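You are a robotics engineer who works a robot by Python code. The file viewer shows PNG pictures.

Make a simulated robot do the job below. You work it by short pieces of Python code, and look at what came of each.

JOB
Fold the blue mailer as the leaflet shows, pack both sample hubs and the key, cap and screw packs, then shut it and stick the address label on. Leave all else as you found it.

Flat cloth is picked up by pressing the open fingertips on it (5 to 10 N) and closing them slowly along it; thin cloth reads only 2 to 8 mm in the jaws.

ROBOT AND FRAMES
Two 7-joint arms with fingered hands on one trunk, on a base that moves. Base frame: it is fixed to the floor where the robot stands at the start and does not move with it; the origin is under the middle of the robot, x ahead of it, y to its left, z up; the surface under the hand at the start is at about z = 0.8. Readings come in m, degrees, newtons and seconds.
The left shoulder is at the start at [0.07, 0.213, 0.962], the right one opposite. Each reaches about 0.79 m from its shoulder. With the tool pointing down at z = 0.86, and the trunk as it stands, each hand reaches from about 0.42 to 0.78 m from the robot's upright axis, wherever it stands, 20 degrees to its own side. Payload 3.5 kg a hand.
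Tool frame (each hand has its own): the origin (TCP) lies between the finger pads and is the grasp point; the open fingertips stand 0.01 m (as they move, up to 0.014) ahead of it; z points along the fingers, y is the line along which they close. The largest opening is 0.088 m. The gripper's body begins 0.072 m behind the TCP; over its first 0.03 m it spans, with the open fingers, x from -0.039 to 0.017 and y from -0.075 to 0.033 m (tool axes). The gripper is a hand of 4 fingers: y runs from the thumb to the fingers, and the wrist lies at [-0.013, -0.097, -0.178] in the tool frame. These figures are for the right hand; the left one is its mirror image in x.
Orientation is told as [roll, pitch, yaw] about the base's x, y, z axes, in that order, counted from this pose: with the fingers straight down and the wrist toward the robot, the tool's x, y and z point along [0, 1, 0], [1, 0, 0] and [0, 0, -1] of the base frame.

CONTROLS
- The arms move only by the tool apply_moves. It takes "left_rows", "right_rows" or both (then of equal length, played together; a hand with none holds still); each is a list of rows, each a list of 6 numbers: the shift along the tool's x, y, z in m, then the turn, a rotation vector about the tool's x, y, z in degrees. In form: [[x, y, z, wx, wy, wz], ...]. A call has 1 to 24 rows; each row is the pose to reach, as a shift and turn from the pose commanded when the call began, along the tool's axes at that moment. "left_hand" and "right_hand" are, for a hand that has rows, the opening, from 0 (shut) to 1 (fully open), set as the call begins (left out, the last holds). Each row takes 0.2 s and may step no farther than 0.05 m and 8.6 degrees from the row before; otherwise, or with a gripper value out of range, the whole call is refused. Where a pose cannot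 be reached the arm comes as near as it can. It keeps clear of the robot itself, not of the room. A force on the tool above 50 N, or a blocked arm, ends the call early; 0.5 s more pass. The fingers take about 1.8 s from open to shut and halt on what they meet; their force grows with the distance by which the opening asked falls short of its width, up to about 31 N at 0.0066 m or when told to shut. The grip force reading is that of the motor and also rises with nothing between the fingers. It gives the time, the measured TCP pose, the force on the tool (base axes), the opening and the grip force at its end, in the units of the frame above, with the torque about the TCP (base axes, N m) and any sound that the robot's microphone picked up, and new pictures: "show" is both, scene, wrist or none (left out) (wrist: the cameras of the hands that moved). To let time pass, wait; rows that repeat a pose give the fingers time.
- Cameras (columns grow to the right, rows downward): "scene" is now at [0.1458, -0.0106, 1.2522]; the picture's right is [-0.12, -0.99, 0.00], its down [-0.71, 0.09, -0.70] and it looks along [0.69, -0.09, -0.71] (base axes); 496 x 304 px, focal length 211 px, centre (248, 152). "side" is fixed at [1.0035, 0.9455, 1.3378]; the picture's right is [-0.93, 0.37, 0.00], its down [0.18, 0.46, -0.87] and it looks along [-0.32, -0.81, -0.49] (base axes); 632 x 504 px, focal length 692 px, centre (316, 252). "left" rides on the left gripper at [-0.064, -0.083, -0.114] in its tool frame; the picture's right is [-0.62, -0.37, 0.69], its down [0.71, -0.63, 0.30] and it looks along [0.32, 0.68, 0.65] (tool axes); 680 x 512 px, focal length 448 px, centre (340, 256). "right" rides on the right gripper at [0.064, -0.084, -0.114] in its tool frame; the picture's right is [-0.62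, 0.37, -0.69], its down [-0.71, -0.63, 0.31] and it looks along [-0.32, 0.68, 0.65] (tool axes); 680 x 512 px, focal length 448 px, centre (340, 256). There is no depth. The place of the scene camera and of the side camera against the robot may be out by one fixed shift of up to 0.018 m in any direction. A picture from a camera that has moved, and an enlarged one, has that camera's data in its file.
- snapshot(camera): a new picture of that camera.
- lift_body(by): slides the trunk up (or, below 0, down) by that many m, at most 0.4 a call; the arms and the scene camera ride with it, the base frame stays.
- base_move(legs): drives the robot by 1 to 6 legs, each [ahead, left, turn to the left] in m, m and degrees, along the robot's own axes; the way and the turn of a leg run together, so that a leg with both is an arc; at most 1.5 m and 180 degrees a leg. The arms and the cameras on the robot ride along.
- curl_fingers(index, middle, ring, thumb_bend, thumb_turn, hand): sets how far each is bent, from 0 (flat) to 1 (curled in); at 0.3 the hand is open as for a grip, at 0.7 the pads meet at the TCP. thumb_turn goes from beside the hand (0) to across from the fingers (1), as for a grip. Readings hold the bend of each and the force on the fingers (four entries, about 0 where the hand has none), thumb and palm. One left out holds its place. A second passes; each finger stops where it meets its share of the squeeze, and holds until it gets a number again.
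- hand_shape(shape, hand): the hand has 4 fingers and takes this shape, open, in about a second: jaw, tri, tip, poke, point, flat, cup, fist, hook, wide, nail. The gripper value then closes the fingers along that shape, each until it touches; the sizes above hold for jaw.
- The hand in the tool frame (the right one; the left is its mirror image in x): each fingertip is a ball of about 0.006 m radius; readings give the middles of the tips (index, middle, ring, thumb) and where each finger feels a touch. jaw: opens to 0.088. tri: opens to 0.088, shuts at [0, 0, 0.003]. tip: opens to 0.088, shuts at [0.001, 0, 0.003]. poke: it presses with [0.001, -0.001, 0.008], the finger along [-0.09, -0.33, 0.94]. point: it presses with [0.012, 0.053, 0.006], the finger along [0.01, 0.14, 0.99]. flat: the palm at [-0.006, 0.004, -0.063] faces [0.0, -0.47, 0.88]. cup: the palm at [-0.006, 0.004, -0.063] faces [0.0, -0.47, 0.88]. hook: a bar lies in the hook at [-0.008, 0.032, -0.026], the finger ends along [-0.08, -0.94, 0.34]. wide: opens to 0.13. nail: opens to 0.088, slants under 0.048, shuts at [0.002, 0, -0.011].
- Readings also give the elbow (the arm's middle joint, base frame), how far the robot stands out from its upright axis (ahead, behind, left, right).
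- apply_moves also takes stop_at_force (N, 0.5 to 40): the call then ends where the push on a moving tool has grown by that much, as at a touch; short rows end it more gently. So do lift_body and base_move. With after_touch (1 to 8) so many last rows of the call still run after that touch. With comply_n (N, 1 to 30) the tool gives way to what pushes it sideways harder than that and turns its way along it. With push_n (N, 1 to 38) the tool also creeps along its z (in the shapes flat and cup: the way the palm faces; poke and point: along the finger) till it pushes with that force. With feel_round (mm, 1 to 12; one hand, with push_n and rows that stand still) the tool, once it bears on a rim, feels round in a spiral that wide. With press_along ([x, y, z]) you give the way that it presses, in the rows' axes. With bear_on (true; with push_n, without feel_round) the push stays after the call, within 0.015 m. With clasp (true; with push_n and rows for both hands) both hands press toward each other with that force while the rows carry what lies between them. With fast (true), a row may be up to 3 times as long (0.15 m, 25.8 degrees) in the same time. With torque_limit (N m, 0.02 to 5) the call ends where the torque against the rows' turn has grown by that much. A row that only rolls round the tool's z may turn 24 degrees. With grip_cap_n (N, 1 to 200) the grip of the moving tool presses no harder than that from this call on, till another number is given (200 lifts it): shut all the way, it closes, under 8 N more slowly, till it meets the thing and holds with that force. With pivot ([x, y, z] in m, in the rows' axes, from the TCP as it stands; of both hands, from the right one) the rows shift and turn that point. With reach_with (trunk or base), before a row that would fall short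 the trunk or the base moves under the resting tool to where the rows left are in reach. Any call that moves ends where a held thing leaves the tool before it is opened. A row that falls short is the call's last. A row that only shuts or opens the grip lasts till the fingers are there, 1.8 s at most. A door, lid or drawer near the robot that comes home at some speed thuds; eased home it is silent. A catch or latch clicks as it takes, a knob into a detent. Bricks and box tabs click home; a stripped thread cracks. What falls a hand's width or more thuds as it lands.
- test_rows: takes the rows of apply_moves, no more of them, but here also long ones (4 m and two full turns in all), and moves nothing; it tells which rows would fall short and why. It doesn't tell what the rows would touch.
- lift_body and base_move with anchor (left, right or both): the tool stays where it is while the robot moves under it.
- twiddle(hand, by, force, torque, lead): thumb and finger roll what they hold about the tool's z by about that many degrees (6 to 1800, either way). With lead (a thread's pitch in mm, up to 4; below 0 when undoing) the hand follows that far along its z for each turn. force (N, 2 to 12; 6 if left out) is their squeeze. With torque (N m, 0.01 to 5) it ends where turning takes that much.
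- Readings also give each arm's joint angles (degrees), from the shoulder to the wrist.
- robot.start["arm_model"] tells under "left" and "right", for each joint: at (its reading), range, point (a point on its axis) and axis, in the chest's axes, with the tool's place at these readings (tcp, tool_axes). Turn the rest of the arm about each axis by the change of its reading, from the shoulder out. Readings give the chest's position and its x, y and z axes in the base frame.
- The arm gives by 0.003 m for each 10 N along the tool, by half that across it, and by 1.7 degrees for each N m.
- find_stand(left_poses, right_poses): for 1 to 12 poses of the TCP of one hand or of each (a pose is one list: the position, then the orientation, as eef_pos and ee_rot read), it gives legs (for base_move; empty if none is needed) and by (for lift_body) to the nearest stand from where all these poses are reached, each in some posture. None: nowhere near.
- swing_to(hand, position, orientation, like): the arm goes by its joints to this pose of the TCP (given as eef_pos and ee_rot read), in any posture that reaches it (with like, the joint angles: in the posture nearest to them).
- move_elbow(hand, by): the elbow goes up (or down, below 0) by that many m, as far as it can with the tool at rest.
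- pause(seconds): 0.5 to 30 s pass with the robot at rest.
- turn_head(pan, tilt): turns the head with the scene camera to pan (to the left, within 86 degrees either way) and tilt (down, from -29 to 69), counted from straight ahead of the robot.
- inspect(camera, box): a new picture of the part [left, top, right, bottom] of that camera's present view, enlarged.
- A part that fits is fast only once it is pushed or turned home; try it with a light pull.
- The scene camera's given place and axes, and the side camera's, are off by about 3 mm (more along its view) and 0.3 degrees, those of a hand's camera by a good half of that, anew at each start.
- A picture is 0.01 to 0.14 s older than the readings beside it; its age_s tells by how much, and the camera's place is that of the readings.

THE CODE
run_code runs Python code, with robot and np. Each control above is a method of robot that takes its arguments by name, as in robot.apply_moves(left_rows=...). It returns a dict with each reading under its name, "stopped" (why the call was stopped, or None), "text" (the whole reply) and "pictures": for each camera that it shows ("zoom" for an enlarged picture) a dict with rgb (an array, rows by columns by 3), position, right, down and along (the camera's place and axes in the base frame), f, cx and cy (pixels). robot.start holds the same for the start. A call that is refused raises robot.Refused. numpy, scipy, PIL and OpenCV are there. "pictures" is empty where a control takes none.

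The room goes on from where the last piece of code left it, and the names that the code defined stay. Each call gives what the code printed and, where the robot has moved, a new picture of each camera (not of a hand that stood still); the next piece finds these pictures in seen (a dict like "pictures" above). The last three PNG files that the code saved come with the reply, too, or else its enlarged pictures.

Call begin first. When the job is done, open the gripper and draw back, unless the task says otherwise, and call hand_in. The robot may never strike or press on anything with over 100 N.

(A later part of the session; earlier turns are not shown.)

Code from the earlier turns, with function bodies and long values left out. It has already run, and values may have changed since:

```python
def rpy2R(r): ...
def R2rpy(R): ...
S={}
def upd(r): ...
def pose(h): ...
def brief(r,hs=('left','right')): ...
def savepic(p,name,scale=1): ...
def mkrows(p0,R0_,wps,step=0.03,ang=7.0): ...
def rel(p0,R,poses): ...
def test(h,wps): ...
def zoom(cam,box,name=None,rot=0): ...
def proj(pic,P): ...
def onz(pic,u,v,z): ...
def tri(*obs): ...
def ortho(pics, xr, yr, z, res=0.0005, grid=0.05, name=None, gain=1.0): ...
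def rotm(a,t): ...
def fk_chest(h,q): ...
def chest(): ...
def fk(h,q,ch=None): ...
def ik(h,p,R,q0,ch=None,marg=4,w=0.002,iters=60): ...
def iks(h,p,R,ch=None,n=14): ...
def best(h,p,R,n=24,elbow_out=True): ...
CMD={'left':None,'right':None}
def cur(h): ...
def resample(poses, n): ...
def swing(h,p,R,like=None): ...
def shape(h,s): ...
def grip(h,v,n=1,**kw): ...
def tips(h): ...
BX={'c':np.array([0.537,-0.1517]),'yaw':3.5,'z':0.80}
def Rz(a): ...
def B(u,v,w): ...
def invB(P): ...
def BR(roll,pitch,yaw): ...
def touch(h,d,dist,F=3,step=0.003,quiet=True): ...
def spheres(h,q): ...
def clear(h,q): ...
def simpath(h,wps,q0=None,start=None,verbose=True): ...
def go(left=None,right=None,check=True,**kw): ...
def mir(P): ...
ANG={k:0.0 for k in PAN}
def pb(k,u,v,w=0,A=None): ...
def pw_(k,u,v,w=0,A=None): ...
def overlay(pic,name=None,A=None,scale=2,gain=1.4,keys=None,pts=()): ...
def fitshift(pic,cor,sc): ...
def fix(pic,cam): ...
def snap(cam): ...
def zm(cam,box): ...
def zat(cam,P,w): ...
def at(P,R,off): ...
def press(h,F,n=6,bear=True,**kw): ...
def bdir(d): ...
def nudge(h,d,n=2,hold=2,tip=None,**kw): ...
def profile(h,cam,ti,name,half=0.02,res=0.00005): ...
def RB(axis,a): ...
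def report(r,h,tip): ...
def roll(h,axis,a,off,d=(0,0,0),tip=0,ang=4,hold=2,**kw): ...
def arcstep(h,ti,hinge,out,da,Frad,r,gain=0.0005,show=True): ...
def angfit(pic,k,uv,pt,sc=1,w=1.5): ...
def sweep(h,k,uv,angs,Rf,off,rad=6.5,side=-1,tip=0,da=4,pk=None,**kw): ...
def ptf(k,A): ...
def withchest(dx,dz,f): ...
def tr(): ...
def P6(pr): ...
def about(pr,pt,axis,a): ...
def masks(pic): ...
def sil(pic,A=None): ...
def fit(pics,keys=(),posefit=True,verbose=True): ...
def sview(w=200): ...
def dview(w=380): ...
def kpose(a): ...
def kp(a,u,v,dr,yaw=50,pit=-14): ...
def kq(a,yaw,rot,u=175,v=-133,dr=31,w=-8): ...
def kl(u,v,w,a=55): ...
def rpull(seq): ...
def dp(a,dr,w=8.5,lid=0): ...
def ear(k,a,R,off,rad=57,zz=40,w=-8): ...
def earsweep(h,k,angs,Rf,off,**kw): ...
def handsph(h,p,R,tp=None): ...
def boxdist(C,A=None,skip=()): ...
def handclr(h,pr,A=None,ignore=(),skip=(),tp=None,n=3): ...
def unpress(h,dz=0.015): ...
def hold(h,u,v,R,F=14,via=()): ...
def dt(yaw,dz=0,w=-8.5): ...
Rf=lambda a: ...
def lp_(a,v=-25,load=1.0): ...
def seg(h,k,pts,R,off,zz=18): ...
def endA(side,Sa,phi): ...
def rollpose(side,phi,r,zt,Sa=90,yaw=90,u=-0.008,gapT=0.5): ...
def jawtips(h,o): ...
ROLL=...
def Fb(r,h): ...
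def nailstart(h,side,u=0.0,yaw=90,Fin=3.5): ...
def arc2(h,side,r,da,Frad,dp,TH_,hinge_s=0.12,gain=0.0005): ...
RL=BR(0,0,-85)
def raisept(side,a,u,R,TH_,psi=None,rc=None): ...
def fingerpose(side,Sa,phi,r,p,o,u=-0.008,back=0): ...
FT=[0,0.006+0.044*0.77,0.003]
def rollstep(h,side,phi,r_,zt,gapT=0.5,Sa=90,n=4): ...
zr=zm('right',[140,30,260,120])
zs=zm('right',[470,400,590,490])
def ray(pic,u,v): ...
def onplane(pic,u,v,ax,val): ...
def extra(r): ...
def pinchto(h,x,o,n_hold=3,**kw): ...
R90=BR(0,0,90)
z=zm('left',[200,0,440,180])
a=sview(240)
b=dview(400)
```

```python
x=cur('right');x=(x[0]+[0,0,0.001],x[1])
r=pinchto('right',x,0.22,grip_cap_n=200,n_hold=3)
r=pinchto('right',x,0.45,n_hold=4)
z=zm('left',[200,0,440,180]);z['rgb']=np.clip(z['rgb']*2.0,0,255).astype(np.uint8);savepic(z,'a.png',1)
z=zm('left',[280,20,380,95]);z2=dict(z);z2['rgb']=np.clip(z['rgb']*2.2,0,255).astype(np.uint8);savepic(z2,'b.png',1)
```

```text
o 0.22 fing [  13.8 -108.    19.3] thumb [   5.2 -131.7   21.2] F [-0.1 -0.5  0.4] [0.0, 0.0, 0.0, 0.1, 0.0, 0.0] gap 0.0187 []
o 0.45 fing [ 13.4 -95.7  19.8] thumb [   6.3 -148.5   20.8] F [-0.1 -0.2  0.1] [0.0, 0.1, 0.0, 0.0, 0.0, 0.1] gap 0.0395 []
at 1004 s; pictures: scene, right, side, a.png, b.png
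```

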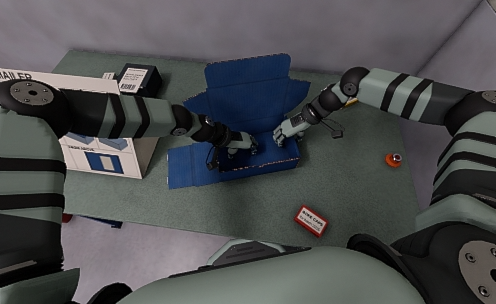

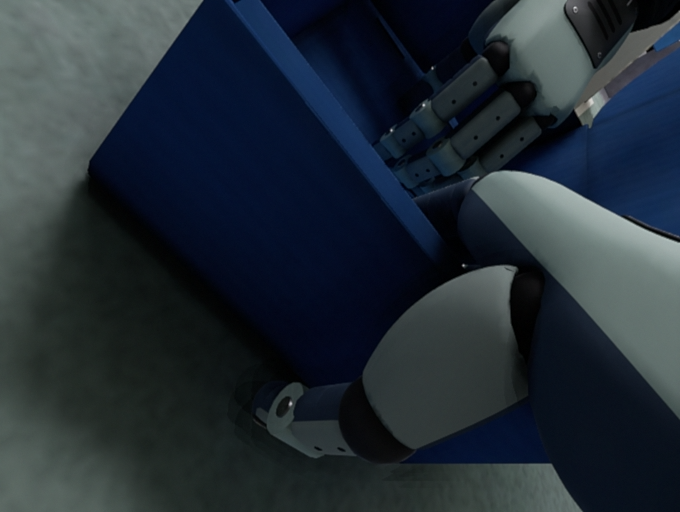

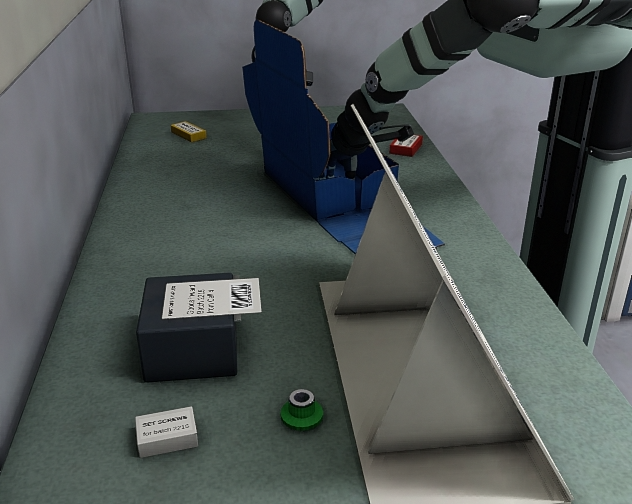

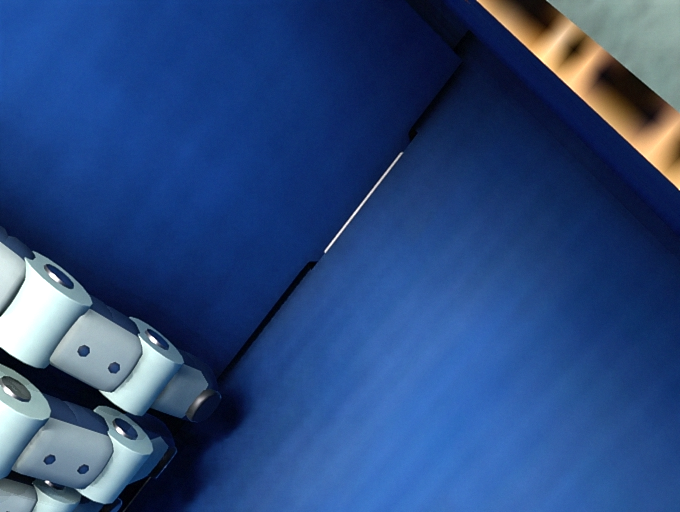

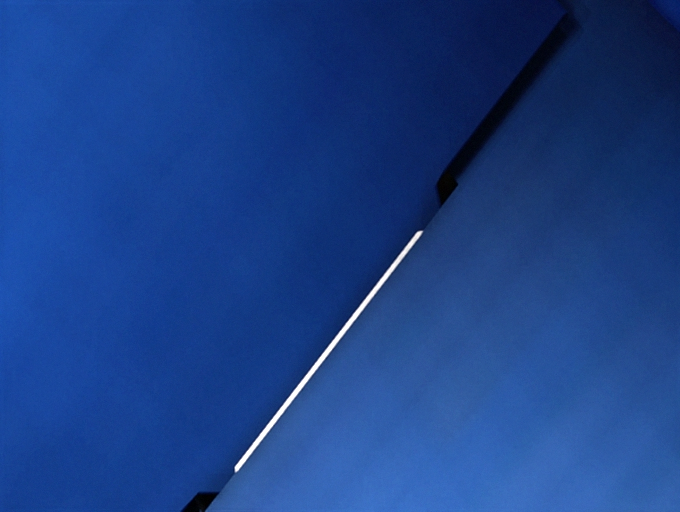

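```python
unpress('left')
r=go(left=[(B(-0.008,0.048,0.125),RL),(B(-0.02,0.13,0.14),RL)],meas=True,quiet=True);report(r,'left',0)
R90=BR(0,0,90)
r=pinchto('right',(B(-0.036,-0.117,0.036),R90),0.45,n_hold=2)
r=pinchto('right',(B(-0.036,-0.117,0.036),R90),0.0,n_hold=5,grip_cap_n=20)
a=sview(240);b=dview(400);fit([a,b],['K'],posefit=True)
def carry(h,c,yaw,lift=0.0):
    CMD[h]=None;p,R=pose(h);pl=invB(p);Rl_=Rz(BX['yaw']).T@R;c0=BX['c'].copy();y0=BX['yaw'];w=[]
    for t in np.linspace(0,1,7)[1:]:
        cc=c0+(np.array(c)-c0)*t;yy=y0+(yaw-y0)*t
        w.append((np.r_[cc,BX['z']+lift]+Rz(yy)@pl,Rz(yy)@Rl_))
    r=go(**{h:w},step=0.008,hold=2,quiet=True);BX['c']=np.array(c,float);BX['yaw']=yaw;report(r,h,None);return r
r=carry('right',(0.545,-0.265),8)
a=sview(240);b=dview(400);fit([a,b],['K'],posefit=True);overlay(a,'a.png',scale=1.5);overlay(b,'b.png',scale=1.3)
```

```text
l tip [-13.8  96.8 137. ] F [-0.2 -0.1 -0.3] [0.0, 0.0, 0.1, 0.1, 0.1, 0.1] 
o 0.45 fing [-21.6 -90.2  31.4] thumb [ -28.5 -143.    32.4] F [-0.  0.  0.] [0.0, 0.0, 0.0, 0.1, 0.1, 0.0] gap 0.0395 []
o 0.00 fing [ -19.5 -111.7   31.2] thumb [ -29.  -130.    31.9] F [-0.1  0.2  0.2] [11.5, 4.4, 3.1, 0.0, 19.0, 0.1] gap 0.0009 []
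fit c [ 0.5519 -0.1457] yaw 3.06 {'K': 87.5} cost 2871
r tip [ -38.8 -111.8   31.3  -33.  -126.7   32.9] F [-0.3 -0.1 -0. ] [12.6, 4.5, 2.5, 0.1, 19.8, 0.1] 
fit c [ 0.5495 -0.2674] yaw 3.68 {'K': 87.1} cost 1589
at 1017 s; pictures: scene, right, left, side, a.png, b.png
```

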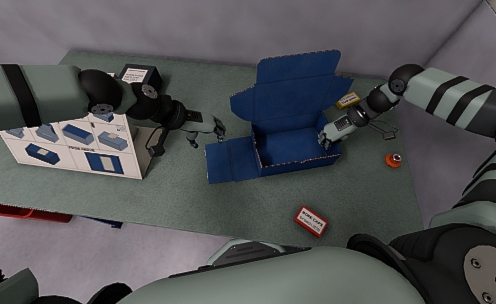

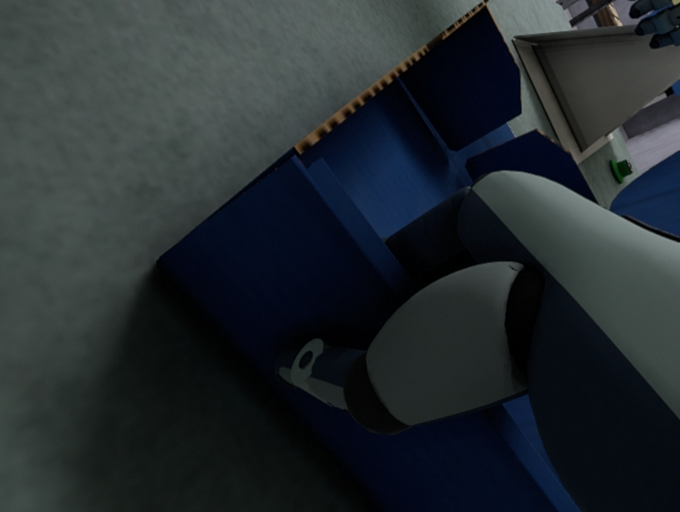

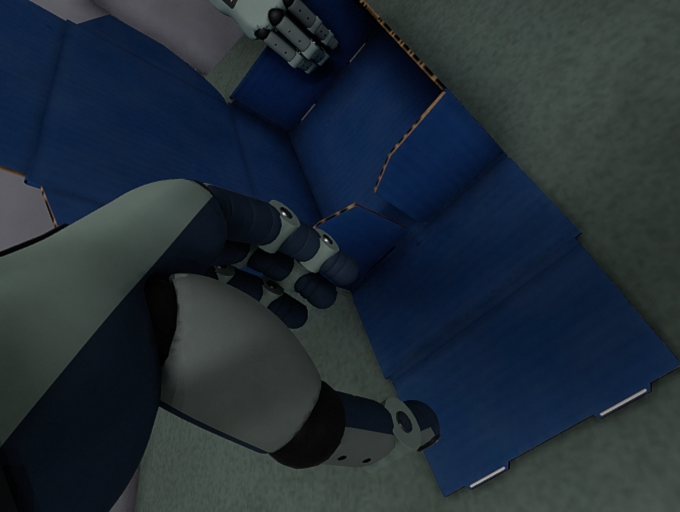

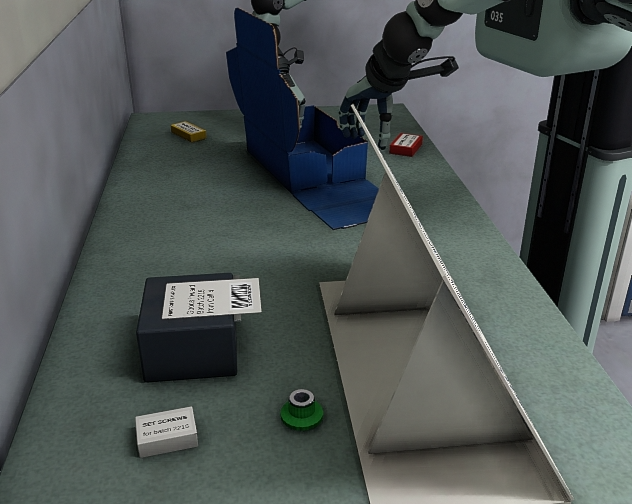

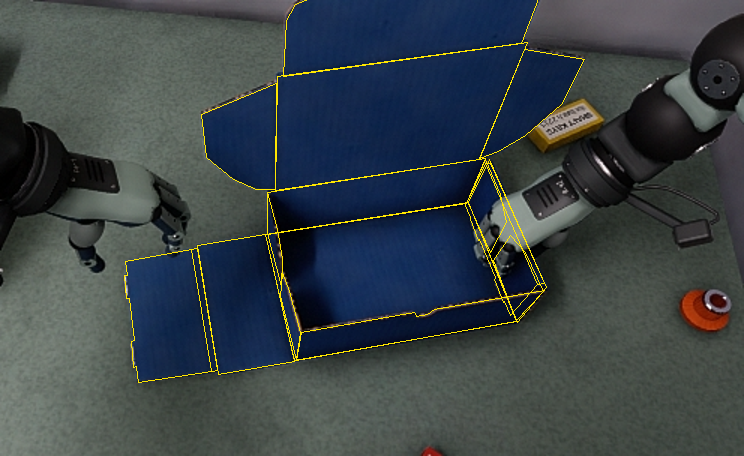

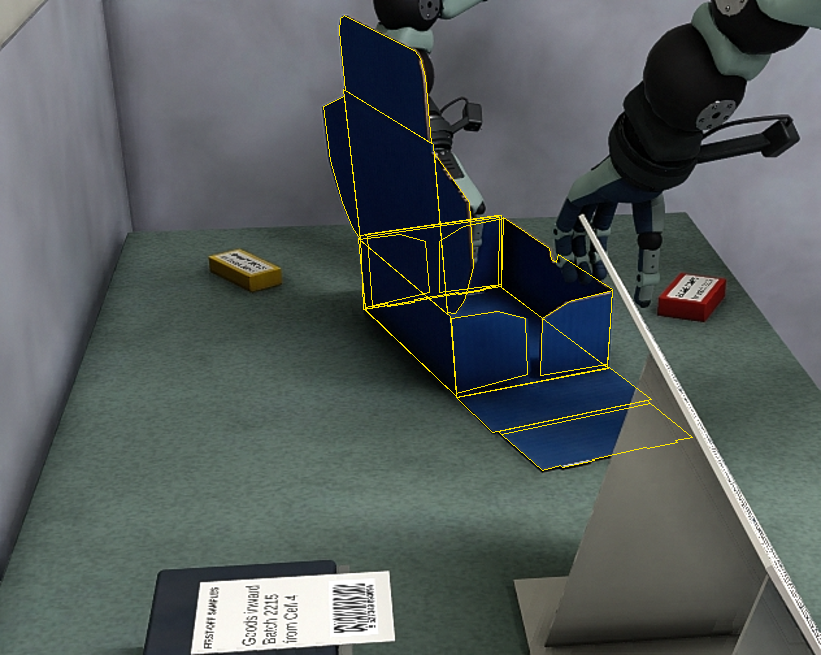

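```python
THL=np.array([0.0,-0.0261,-0.0112])
RshL=BR(0,-14,-90)
w1=[at(B(-0.04,0.30,0.06),RshL,THL),at(B(-0.04,0.298,0.008),RshL,THL),at(B(-0.04,0.27,0.008),RshL,THL)]+[raisept('L',a,-0.03,RshL,THL) for a in (10,30,50,70,90)]
me,wo,q=simpath('left',w1)
w2=[raisept('L',46,-0.012,RshL,THL,psi=0,rc=53),at(B(-0.008,0.275,0.16),BR(0,-25,-90),THL),at(B(-0.008,0.232,0.16),BR(0,-35,-90),FT),fingerpose('L',60,4,48,-42,0.77,back=18)]
w3=[fingerpose('L',Sa,phi,r_,p_,0.77) for Sa,phi,r_,p_ in ((60,4,47,-43),(70,12,46,-48),(80,20,46,-53),(90,26,46,-57),(90,38,47,-57))]+[rollpose('L',*x)[0] for x in ROLL]
me,wo,q2=simpath('left',w2,q0=q,start=w1[-1])
me,wo,q3=simpath('left',w3,q0=q2,start=w2[-1])
z=zm('left',[270,20,400,130]);z['rgb']=np.clip(z['rgb']*2.2,0,255).astype(np.uint8);savepic(z,'a.png',1)
```

```text
left sim err 0.000 jointmargin 27 {'rwall': 0.528, 'bwall': 0.417, 'leaf': 0.066, 'table': 0.047} [105.  14.  60. 104.  10.  -5. -82.]
left sim err 0.000 jointmargin 32 {'rwall': 0.551, 'bwall': 0.421, 'leaf': 0.042, 'table': 0.096} [  84.   46.   52.   99.  -21.  -33. -109.]
left sim err 0.000 jointmargin 29 {'rwall': 0.542, 'bwall': 0.4, 'leaf': 0.047, 'table': 0.067} [100.   7.  53.  93.  16.  -7. -87.]
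at 1017 s; pictures: a.png
```

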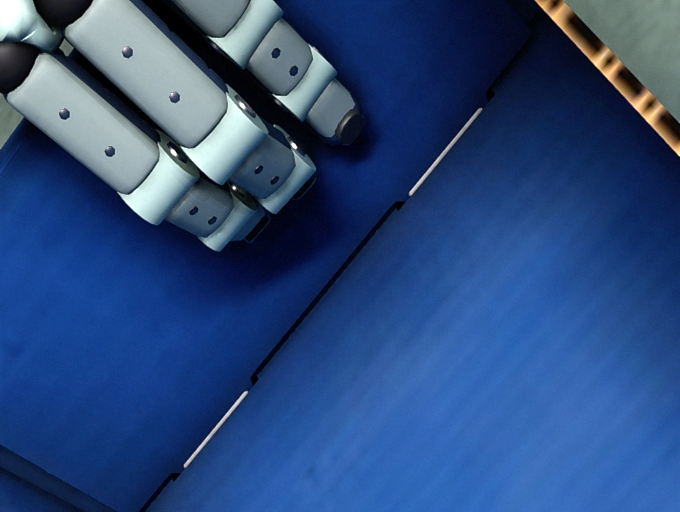

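```python
shape('left','nail');grip('left',0.45,n=5)
r=upd(robot.curl_fingers(index=0.0,middle=0.0,ring=0.0,hand='left'));r=upd(robot.pause(seconds=1.0));print(S['left_fingertips'])
THL=np.array(S['left_fingertips'][3])
r=go(left=[at(B(-0.04,0.30,0.06),RshL,THL),at(B(-0.04,0.299,0.015),RshL,THL)],meas=True,quiet=True,hold=2,step=0.02)
r=touch('left',[0,0,-1],0.014,F=1.5,step=0.0015);report(r,'left',3)
CMD['right']=None;G=pose('right')
r=go(right=[about(G,(0.078,0,0),[0,1,0],a) for a in (2,4,6,8)],hold=3,quiet=True);report(r,'right',None)
savepic(snap('left'),'a.png');savepic(dview(400),'b.png')
```

```text
[[-0.0098, 0.0808, -0.0196], [0.0094, 0.0599, -0.0058], [0.0253, 0.0525, -0.0101], [-0.0011, -0.0254, -0.0103]]
l tip [-39.  303.7   6.2] F [-0.5 -0.1 -0.1] [0.0, 0.1, 0.1, 0.0, 0.1, 0.0] stopped in row 8 (left hand): the force on the tool changed by as much as was asked; the commanded pose now lies on the row's line, as far along as the tool got
r tip [ -33.  -112.4   46.8  -23.3 -127.4   47.1] F [ 0.2  0.1 -0.4] [13.0, 3.8, 3.8, 0.0, 20.6, 0.1]
at 1028 s; pictures: scene, right, left, side, a.png, b.png
```

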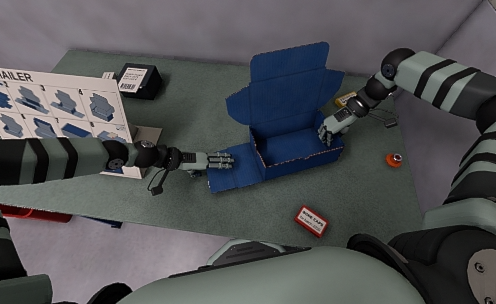

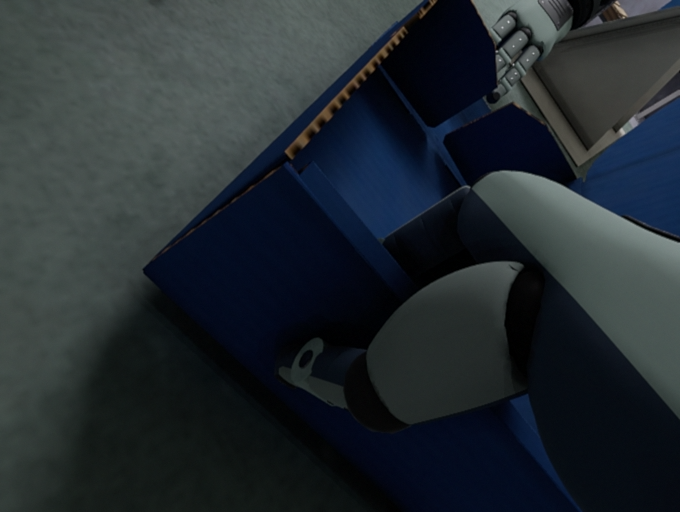

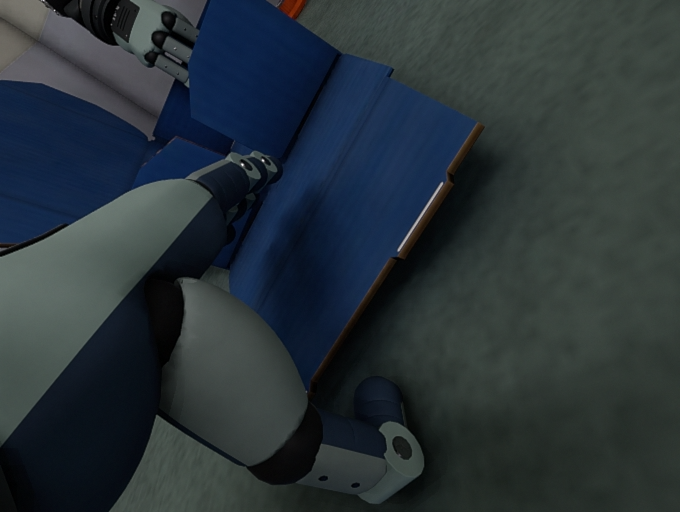

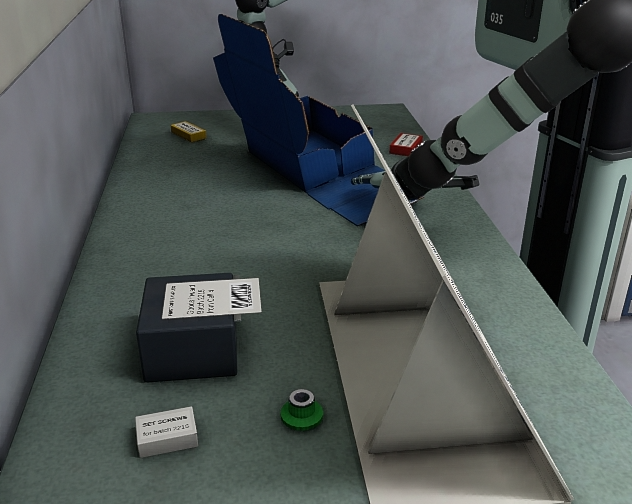

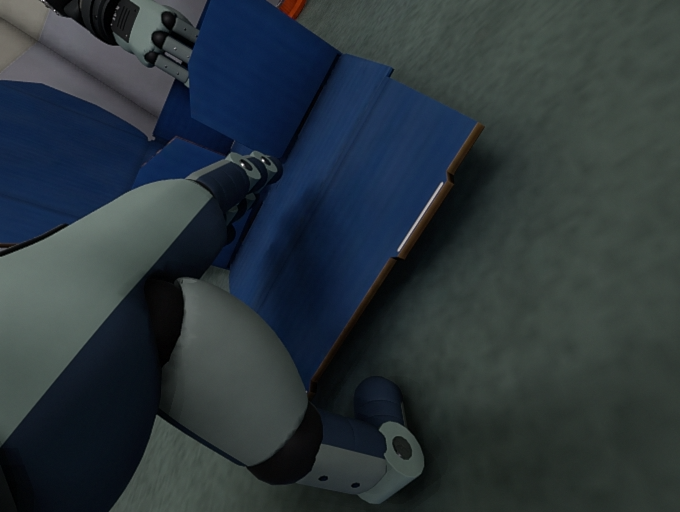

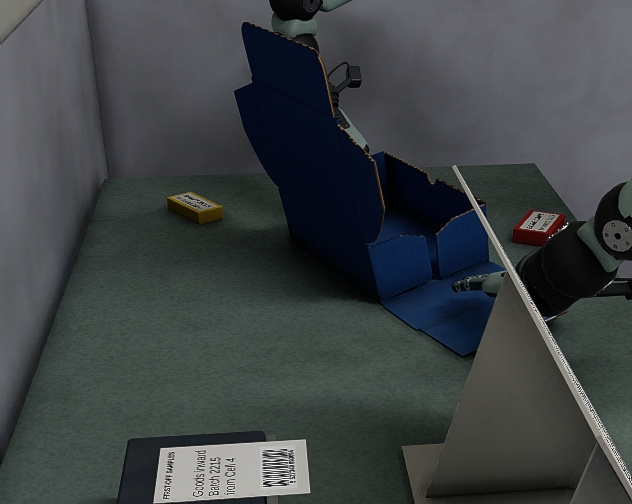

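```python
l=snap('left');s_=zat('scene',B(-0.05,0.27,0.01),80);s2=dict(s_);s2['rgb']=np.clip(s_['rgb']*2,0,255).astype(np.uint8);savepic(s2,'a.png',1.5)
for zz in (0.012,0.016,0.02):
    print(zz,[np.round(onplane(l,*p_,2,zz)) for p_ in ((484,126),(453,179),(401,260),(310,392))])
```

```text
0.012 [array([-112.,  255.,   12.]), array([-94., 263.,  12.]), array([-65., 272.,  12.]), array([-15., 286.,  12.])]
0.016 [array([-112.,  261.,   16.]), array([-94., 269.,  16.]), array([-67., 278.,  16.]), array([-19., 291.,  16.])]
0.02 [array([-111.,  268.,   20.]), array([-95., 275.,  20.]), array([-69., 283.,  20.]), array([-23., 296.,  20.])]
at 1028 s; pictures: a.png
```

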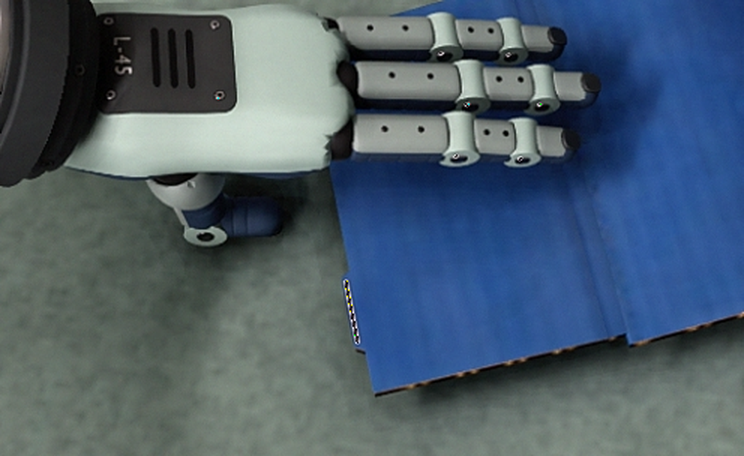

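```python
def ray(pic,u,v):
    d=np.array(pic['along'])+np.array(pic['right'])*(u-pic['cx'])/pic['f']+np.array(pic['down'])*(v-pic['cy'])/pic['f'];return np.array(pic['position']),d/np.linalg.norm(d)
for pl,ps in (((480,123),(375,393)),((399,257),(342,277)),((391,68),(630,346))):
    P,e=tri((l,*pl),(s_,ps[0]/1.5,ps[1]/1.5));print(np.round(invB(P)*1000,1),np.round(e,4))
```

```text
[-109.9  273.    25. ] [0.0003 0.0003]
[-67.6 280.2  19.2] [0.0006 0.0006]
[-109.3  191.9   25.7] [0. 0.]
at 1028 s; pictures: none, as the robot has not moved
```

```python
Pc=B(-0.1099,0.273,0);Pg=B(-0.036,-0.117,0)
# corner at (-69.5,279), grip at about (-36,-117)
dw=(Pc-Pg)[:2];dl=np.array([-0.0695+0.036,0.279+0.117])
yaw=np.degrees(np.arctan2(dw[1],dw[0])-np.arctan2(dl[1],dl[0]));print(yaw,np.linalg.norm(dw),np.linalg.norm(dl))
BX['yaw']=yaw;BX['c']=(Pc-Rz(yaw)@np.array([-0.0695,0.279,0]))[:2];print(BX)
RshL=BR(0,-14,-90)
r=nudge('left',[0,0,0.003],tip=3)
r=go(left=[at(B(-0.04,0.30,0.011),RshL,THL)],quiet=True,hold=2,step=0.01)
r=touch('left',[0,0,-1],0.01,F=1.5,step=0.0015);report(r,'left',3)
r=nudge('left',[0,0,0.0008],tip=3)
for d in (0.012,0.01,0.006,0.003,0.002,0.002):
    r=nudge('left',[0,-d,0],n=3,tip=3)
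    if S['left_finger forces'][4]>0.8 or invB(tips('left'))[3][1]<0.27: break
savepic(snap('left'),'a.png')
```

```text
9.577239833308063 0.39693980651982985 0.3974144562040994
{'c': array([ 0.5372, -0.2656]), 'yaw': np.float64(9.577239833308063), 'z': 0.8}
l tip [  4.8 301.9   8.3] F [ 0.4 -0.2 -0.1] [0.0, 0.1, 0.1, 0.0, 0.0, 0.0] 
l tip [-40.5 302.8   6.1] F [ 0.4 -0.1 -0.7] [0.1, 0.1, 0.1, 0.1, 0.0, 0.1] stopped in row 6 (left hand): the force on the tool changed by as much as was asked; the commanded pose now lies on the row's line, as far along as the tool got
l tip [-40.6 302.8   6.1] F [ 0.2 -0.1 -0.1] [0.0, 0.1, 0.1, 0.0, 0.0, 0.0] 
l tip [-40.8 290.8   6.7] F [ 0.1  0.2 -0.2] [0.0, 0.0, 0.0, 0.0, 0.0, 0.1] 
l tip [-40.7 280.4   5.2] F [-0.2 -0.2  0.1] [0.0, 0.0, 0.0, 0.1, 0.1, 0.0] 
l tip [-41.7 273.9   7.4] F [0.6 0.1 0.1] [0.1, 0.0, 0.0, 0.0, 0.0, 0.0] 
l tip [-41.8 271.9   6.4] F [ 0.1  0.1 -0.2] [0.0, 0.0, 0.0, 0.1, 0.0, 0.1] 
l tip [-42.5 270.8   6.6] F [-0.3  0.1 -0. ] [0.0, 0.0, 0.0, 0.0, 0.0, 0.0] 
l tip [-43. 268.   7.] F [0.  0.1 0. ] [0.1, 0.0, 0.1, 0.0, 0.5, 0.0]
at 1041 s; pictures: scene, left, side, a.png
```

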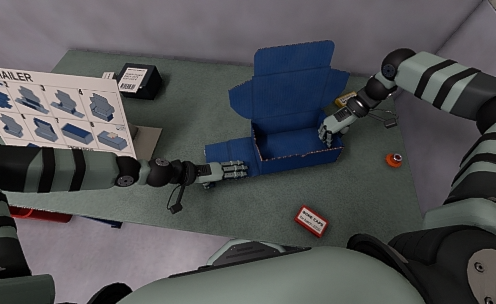

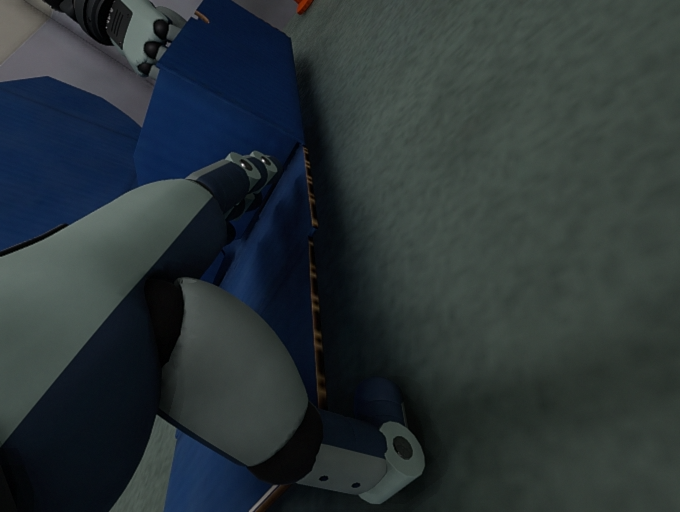

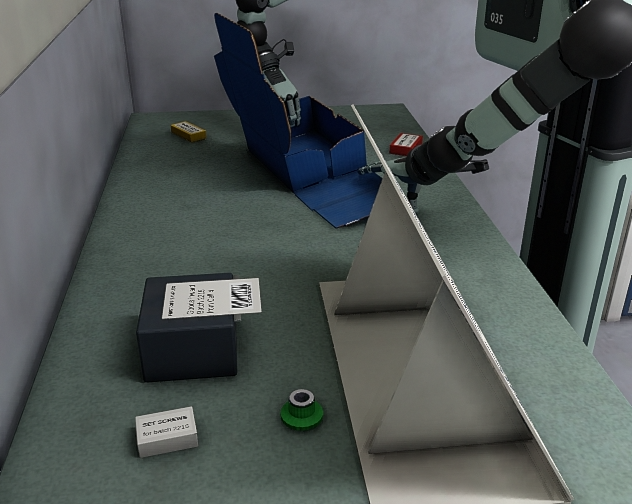

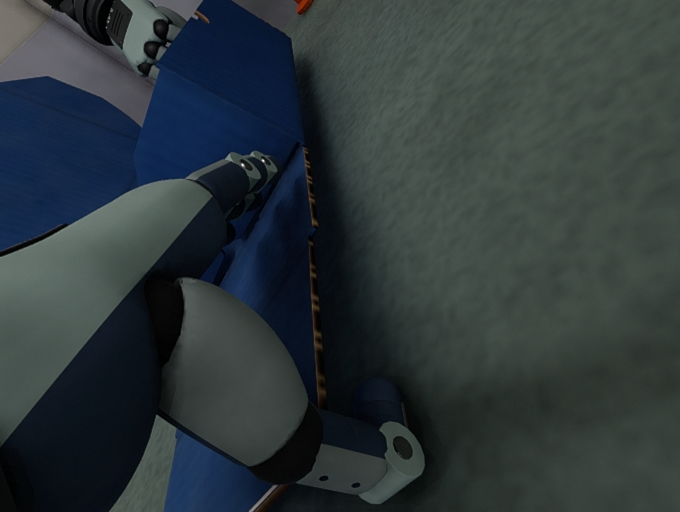

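```python
r=nudge('left',[0,0.034,0.001],n=6,tip=3)
report(r,'right',None)
l=snap('left');s_=zat('scene',B(-0.0,0.27,0.01),100);s2=dict(s_);s2['rgb']=np.clip(s_['rgb']*2,0,255).astype(np.uint8);savepic(s2,'a.png',1.5)
r=upd(robot.pause(seconds=3))
l2=snap('left');savepic(l,'b.png');savepic(l2,'c.png')
```

```text
l tip [-41.4 302.5   7.6] F [-0.5  0.2  0.1] [0.1, 0.0, 0.0, 0.0, 0.0, 0.1] 
r tip [ -31.1 -110.7   47.6  -24.5 -126.7   48.5] F [ 0.3 -0.2 -0.5] [13.8, 5.4, 1.4, 0.0, 20.5, 0.1]
at 1045 s; pictures: scene, left, side, a.png, b.png, c.png
```

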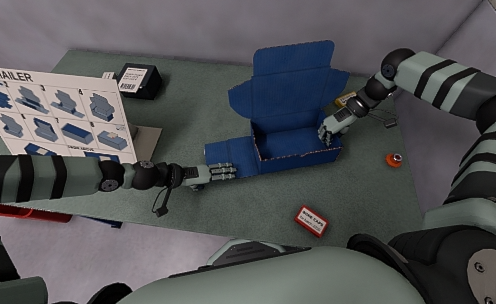

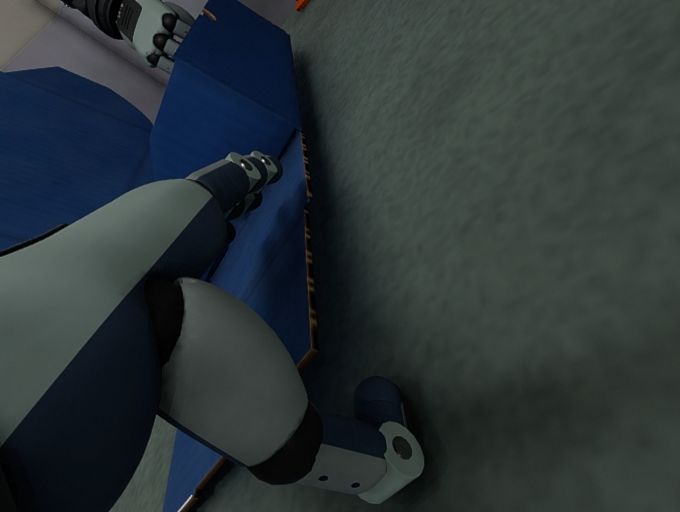

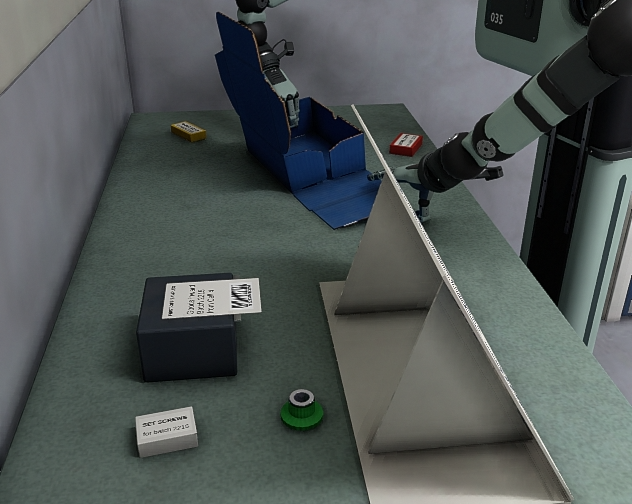

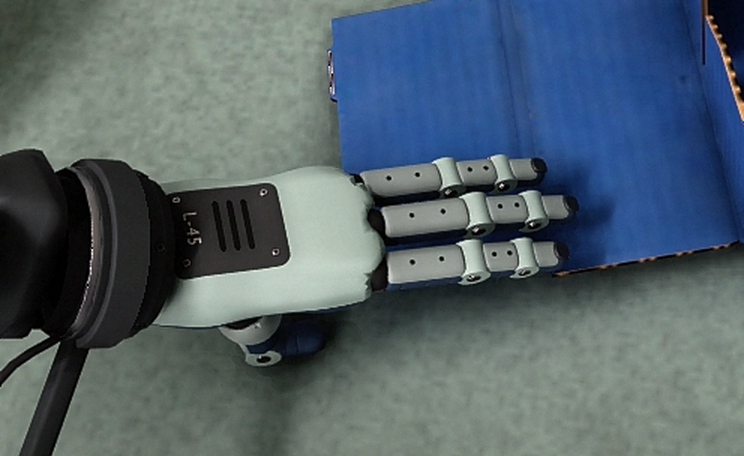

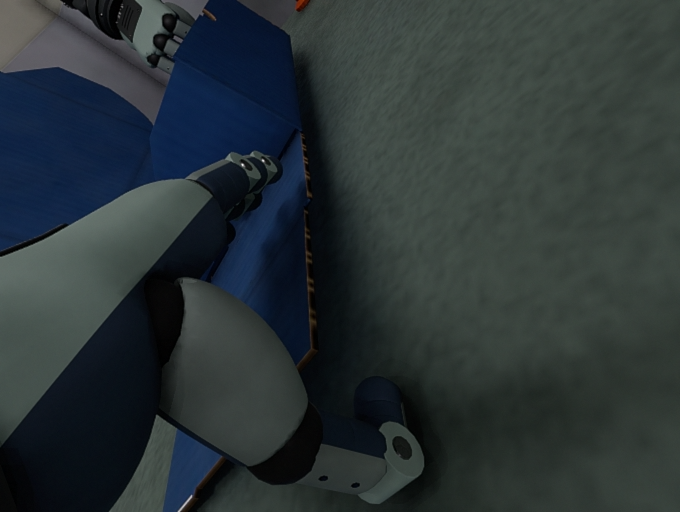

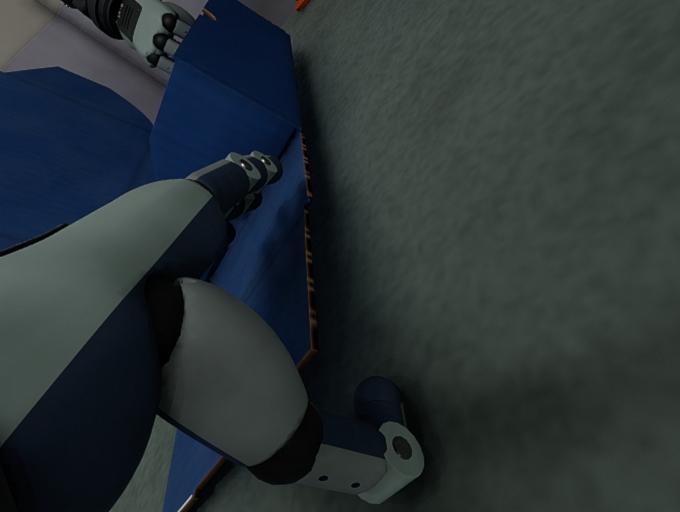

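```python
P1,e=tri((l2,311,199),(s_,556/1.5,274/1.5));print(np.round(invB(P1)*1000,1),e)
Pc=B(*(onplane(l2,314,349,2,invB(P1)[2]-0.001)/1000));print(np.round(invB(Pc)*1000,1))
dw=(Pc-Pg)[:2];yaw=np.degrees(np.arctan2(dw[1],dw[0])-np.arctan2(dl[1],dl[0]));print(yaw,np.linalg.norm(dw))
BX['yaw']=yaw;BX['c']=(Pc-Rz(yaw)@np.array([-0.0695,0.279,0]))[:2];print(BX)
RshL=BR(0,-14,-90)
r=go(left=[at(B(-0.04,0.304,0.011),RshL,THL)],quiet=True,hold=2,step=0.01)
r=touch('left',[0,0,-1],0.01,F=1.5,step=0.0015);report(r,'left',3)
r=nudge('left',[0,0,0.0008],tip=3)
savepic(snap('left'),'a.png')
r=nudge('left',[0,-0.016,0],n=3,tip=3)
savepic(snap('left'),'b.png')
```

```text
[-44.6 201.7  21. ] [0.0010758645957667573, 0.001075864595766788]
[-29.1 281.4  20. ]
3.741577290642367 0.3979877424827223
{'c': array([ 0.5493, -0.2668]), 'yaw': np.float64(3.741577290642367), 'z': 0.8}
l tip [-38.1 303.3   7.9] F [-0.1 -0.2  0.6] [0.0, 0.1, 0.0, 0.0, 0.4, 0.0] stopped in row 6 (left hand): the force on the tool changed by as much as was asked; the commanded pose now lies on the row's line, as far along as the tool got
l tip [-39.2 303.2   9.4] F [ 0.4 -0.1  0. ] [0.0, 0.0, 0.1, 0.1, 0.0, 0.1] 
l tip [-40.  288.1   8.5] F [0.3 0.3 0.4] [0.0, 0.0, 0.1, 0.0, 0.0, 0.1]
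at 1051 s; pictures: scene, left, side, a.png, b.png
```

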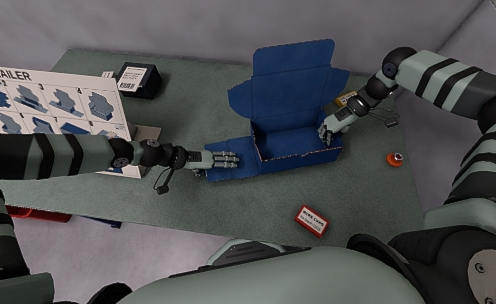

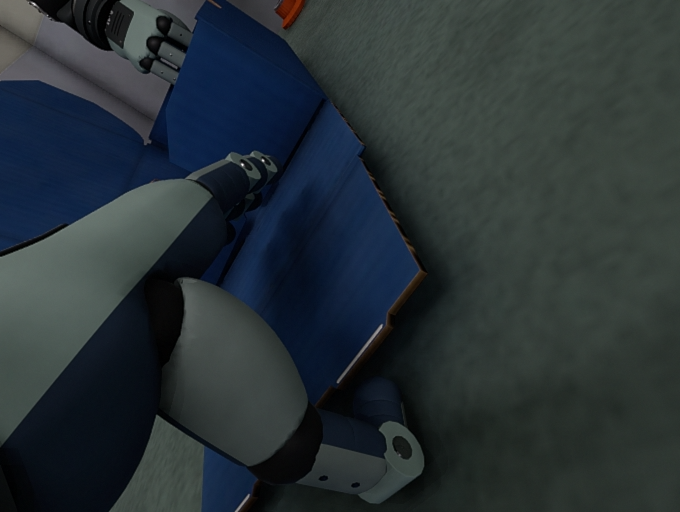

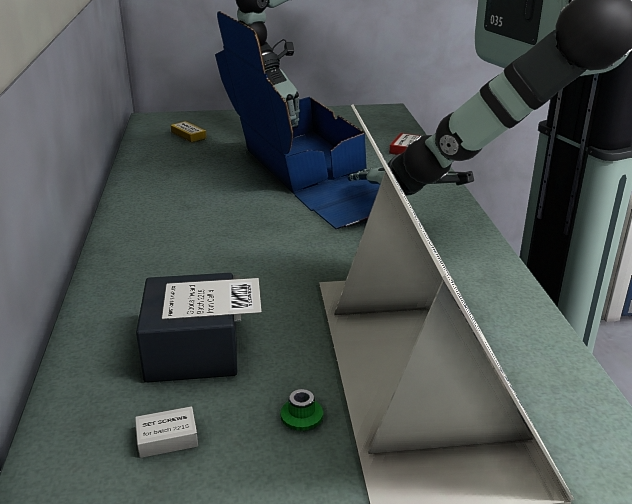

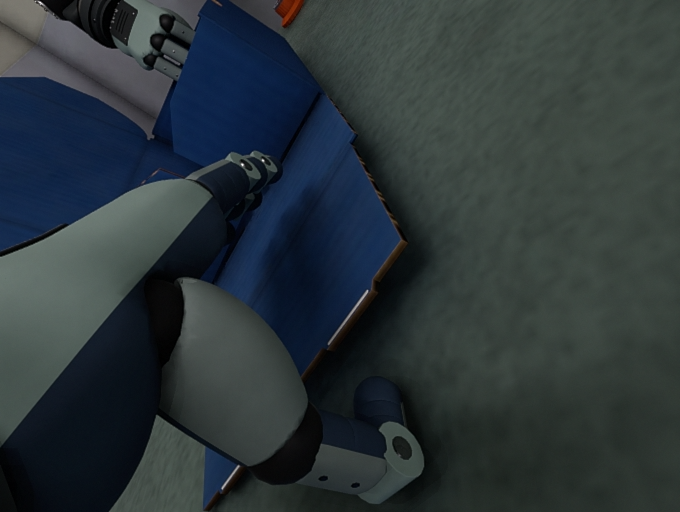

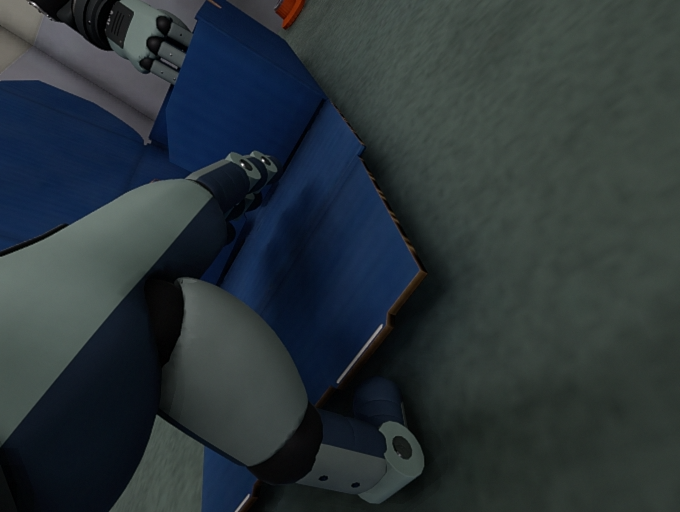

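```python
r=go(right=[about(G,(0.078,0,0),[0,1,0],9.5)],hold=2,quiet=True)
r=nudge('left',[0,0,-0.0008],tip=3)
for d in (0.008,0.006,0.003,0.002,0.002):
    r=nudge('left',[0,-d,0],n=3,tip=3)
    if S['left_finger forces'][4]>0.8 or invB(tips('left'))[3][1]<0.2705: break
savepic(snap('left'),'a.png')
```

```text
l tip [-39.8 287.5   7.1] F [ 0.1 -0.2 -0.2] [0.0, 0.0, 0.0, 0.1, 0.0, 0.0] 
l tip [-40.2 279.4   9. ] F [0.3 0.2 0.1] [0.0, 0.0, 0.1, 0.0, 0.1, 0.1] 
l tip [-40.  275.9   7.1] F [0.2 0.2 0.2] [0.0, 0.0, 0.0, 0.0, 0.0, 0.0] 
l tip [-42.2 272.    7.8] F [-0.2 -0.2 -0.1] [0.0, 0.1, 0.0, 0.0, 0.1, 0.0] 
l tip [-41.9 268.9   8.6] F [0.1 1.4 0. ] [0.1, 0.0, 0.0, 0.0, 1.1, 0.1]
at 1057 s; pictures: scene, right, left, side, a.png
```

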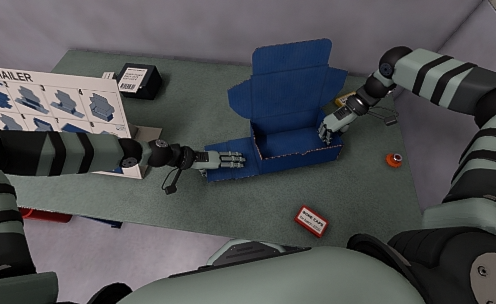

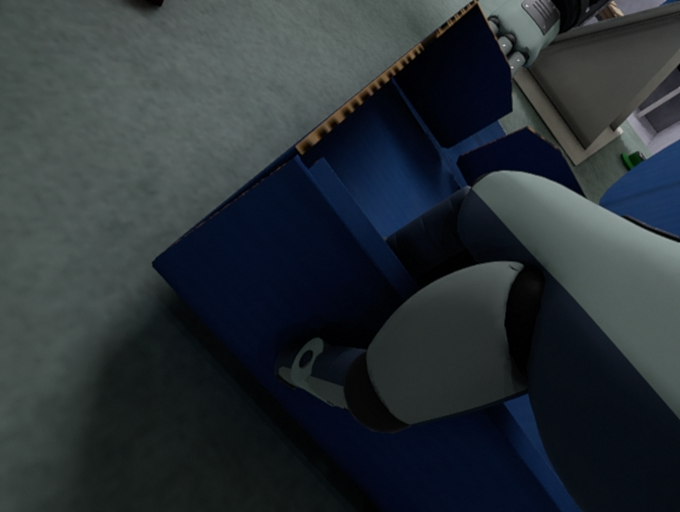

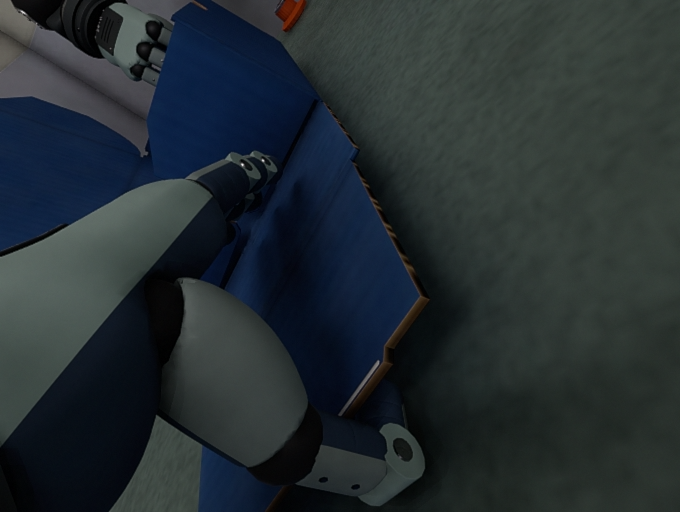

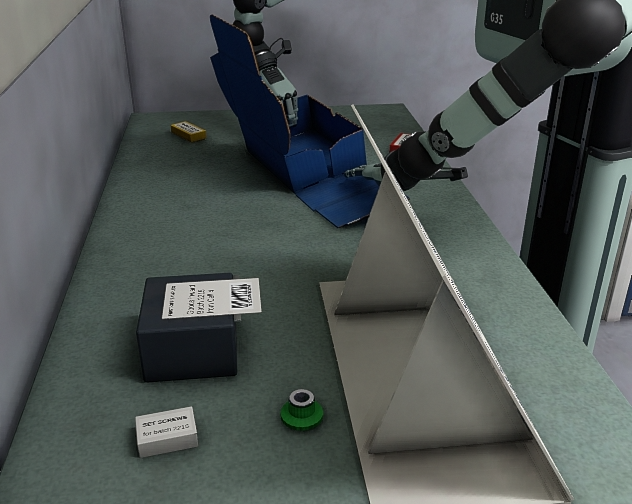

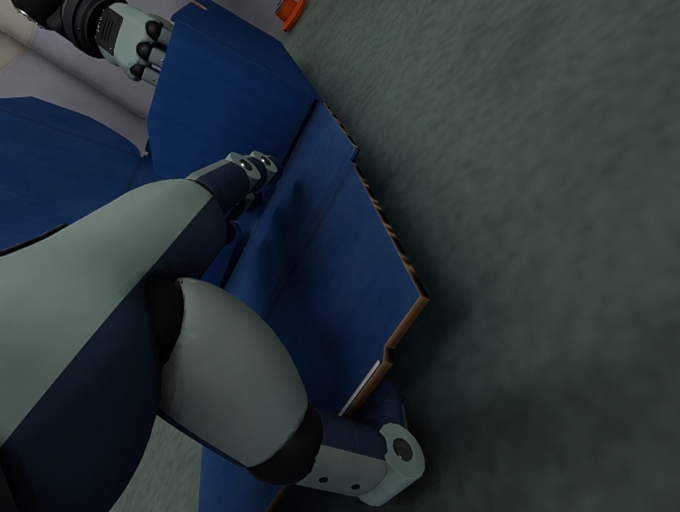

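```python
r=nudge('left',[0,0.001,0],tip=3)
r=go(right=[about(G,(0.078,0,0),[0,1,0],a) for a in (7,5,3,1.5,0.3)],hold=3,quiet=True);report(r,'right',None)
r=grip('right',0.6,n=5,grip_cap_n=200);report(r,'right',None);print(extra(r));report(r,'left',3)
RR=BR(0,0,85)
r=go(right=[(B(-0.03,-0.117,0.115),BR(0,0,90)),(B(-0.008,-0.046,0.12),RR)],meas=True,quiet=True)
a=sview(240);b=dview(400)
ANG.update(SL=3,PL=0.5,IL=0.5)
fit([a,b],['K'],posefit=True)
overlay(a,'a.png',scale=1.5);overlay(b,'b.png',scale=1.3)
RR=BR(0,0,85)
print(handclr('right',(B(-0.008,-0.046,0.012),RR),skip=('base',),n=5))
print(np.round(invB(tips('left'))*1000))
```

```text
l tip [-41.7 270.7   6.9] F [-0.4  0.2  0.7] [0.1, 0.0, 0.0, 0.0, 1.2, 0.1] 
r tip [ -38.1 -113.    31.3  -29.3 -127.6   33.8] F [ 0.3 -0.1 -0.2] [13.2, 4.0, 3.4, 0.1, 21.1, 0.1] 
r tip [ -40.1  -85.1   32.7  -27.  -148.3   34.1] F [-0.1  0.  -0.2] [0.0, 0.0, 0.1, 0.1, 0.1, 0.0] 
[]
l tip [-41.6 270.8   6.9] F [-0.1  0.4  0.7] [0.1, 0.0, 0.1, 0.0, 1.3, 0.1] 
fit c [ 0.5476 -0.2671] yaw 4.15 {'K': 87.0} cost 3548
[(2, 'table', 't0'), (7, 'IR', 'th'), (15, 'FeR', 'th'), (17, 'SR', 'th'), (20, 'KeR', 'th')]
[[-42. 169.  42.]
 [-25. 161.  40.]
 [ -6. 169.  42.]
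 [-37. 271.   7.]]
at 1064 s; pictures: scene, right, side, a.png, b.png
```

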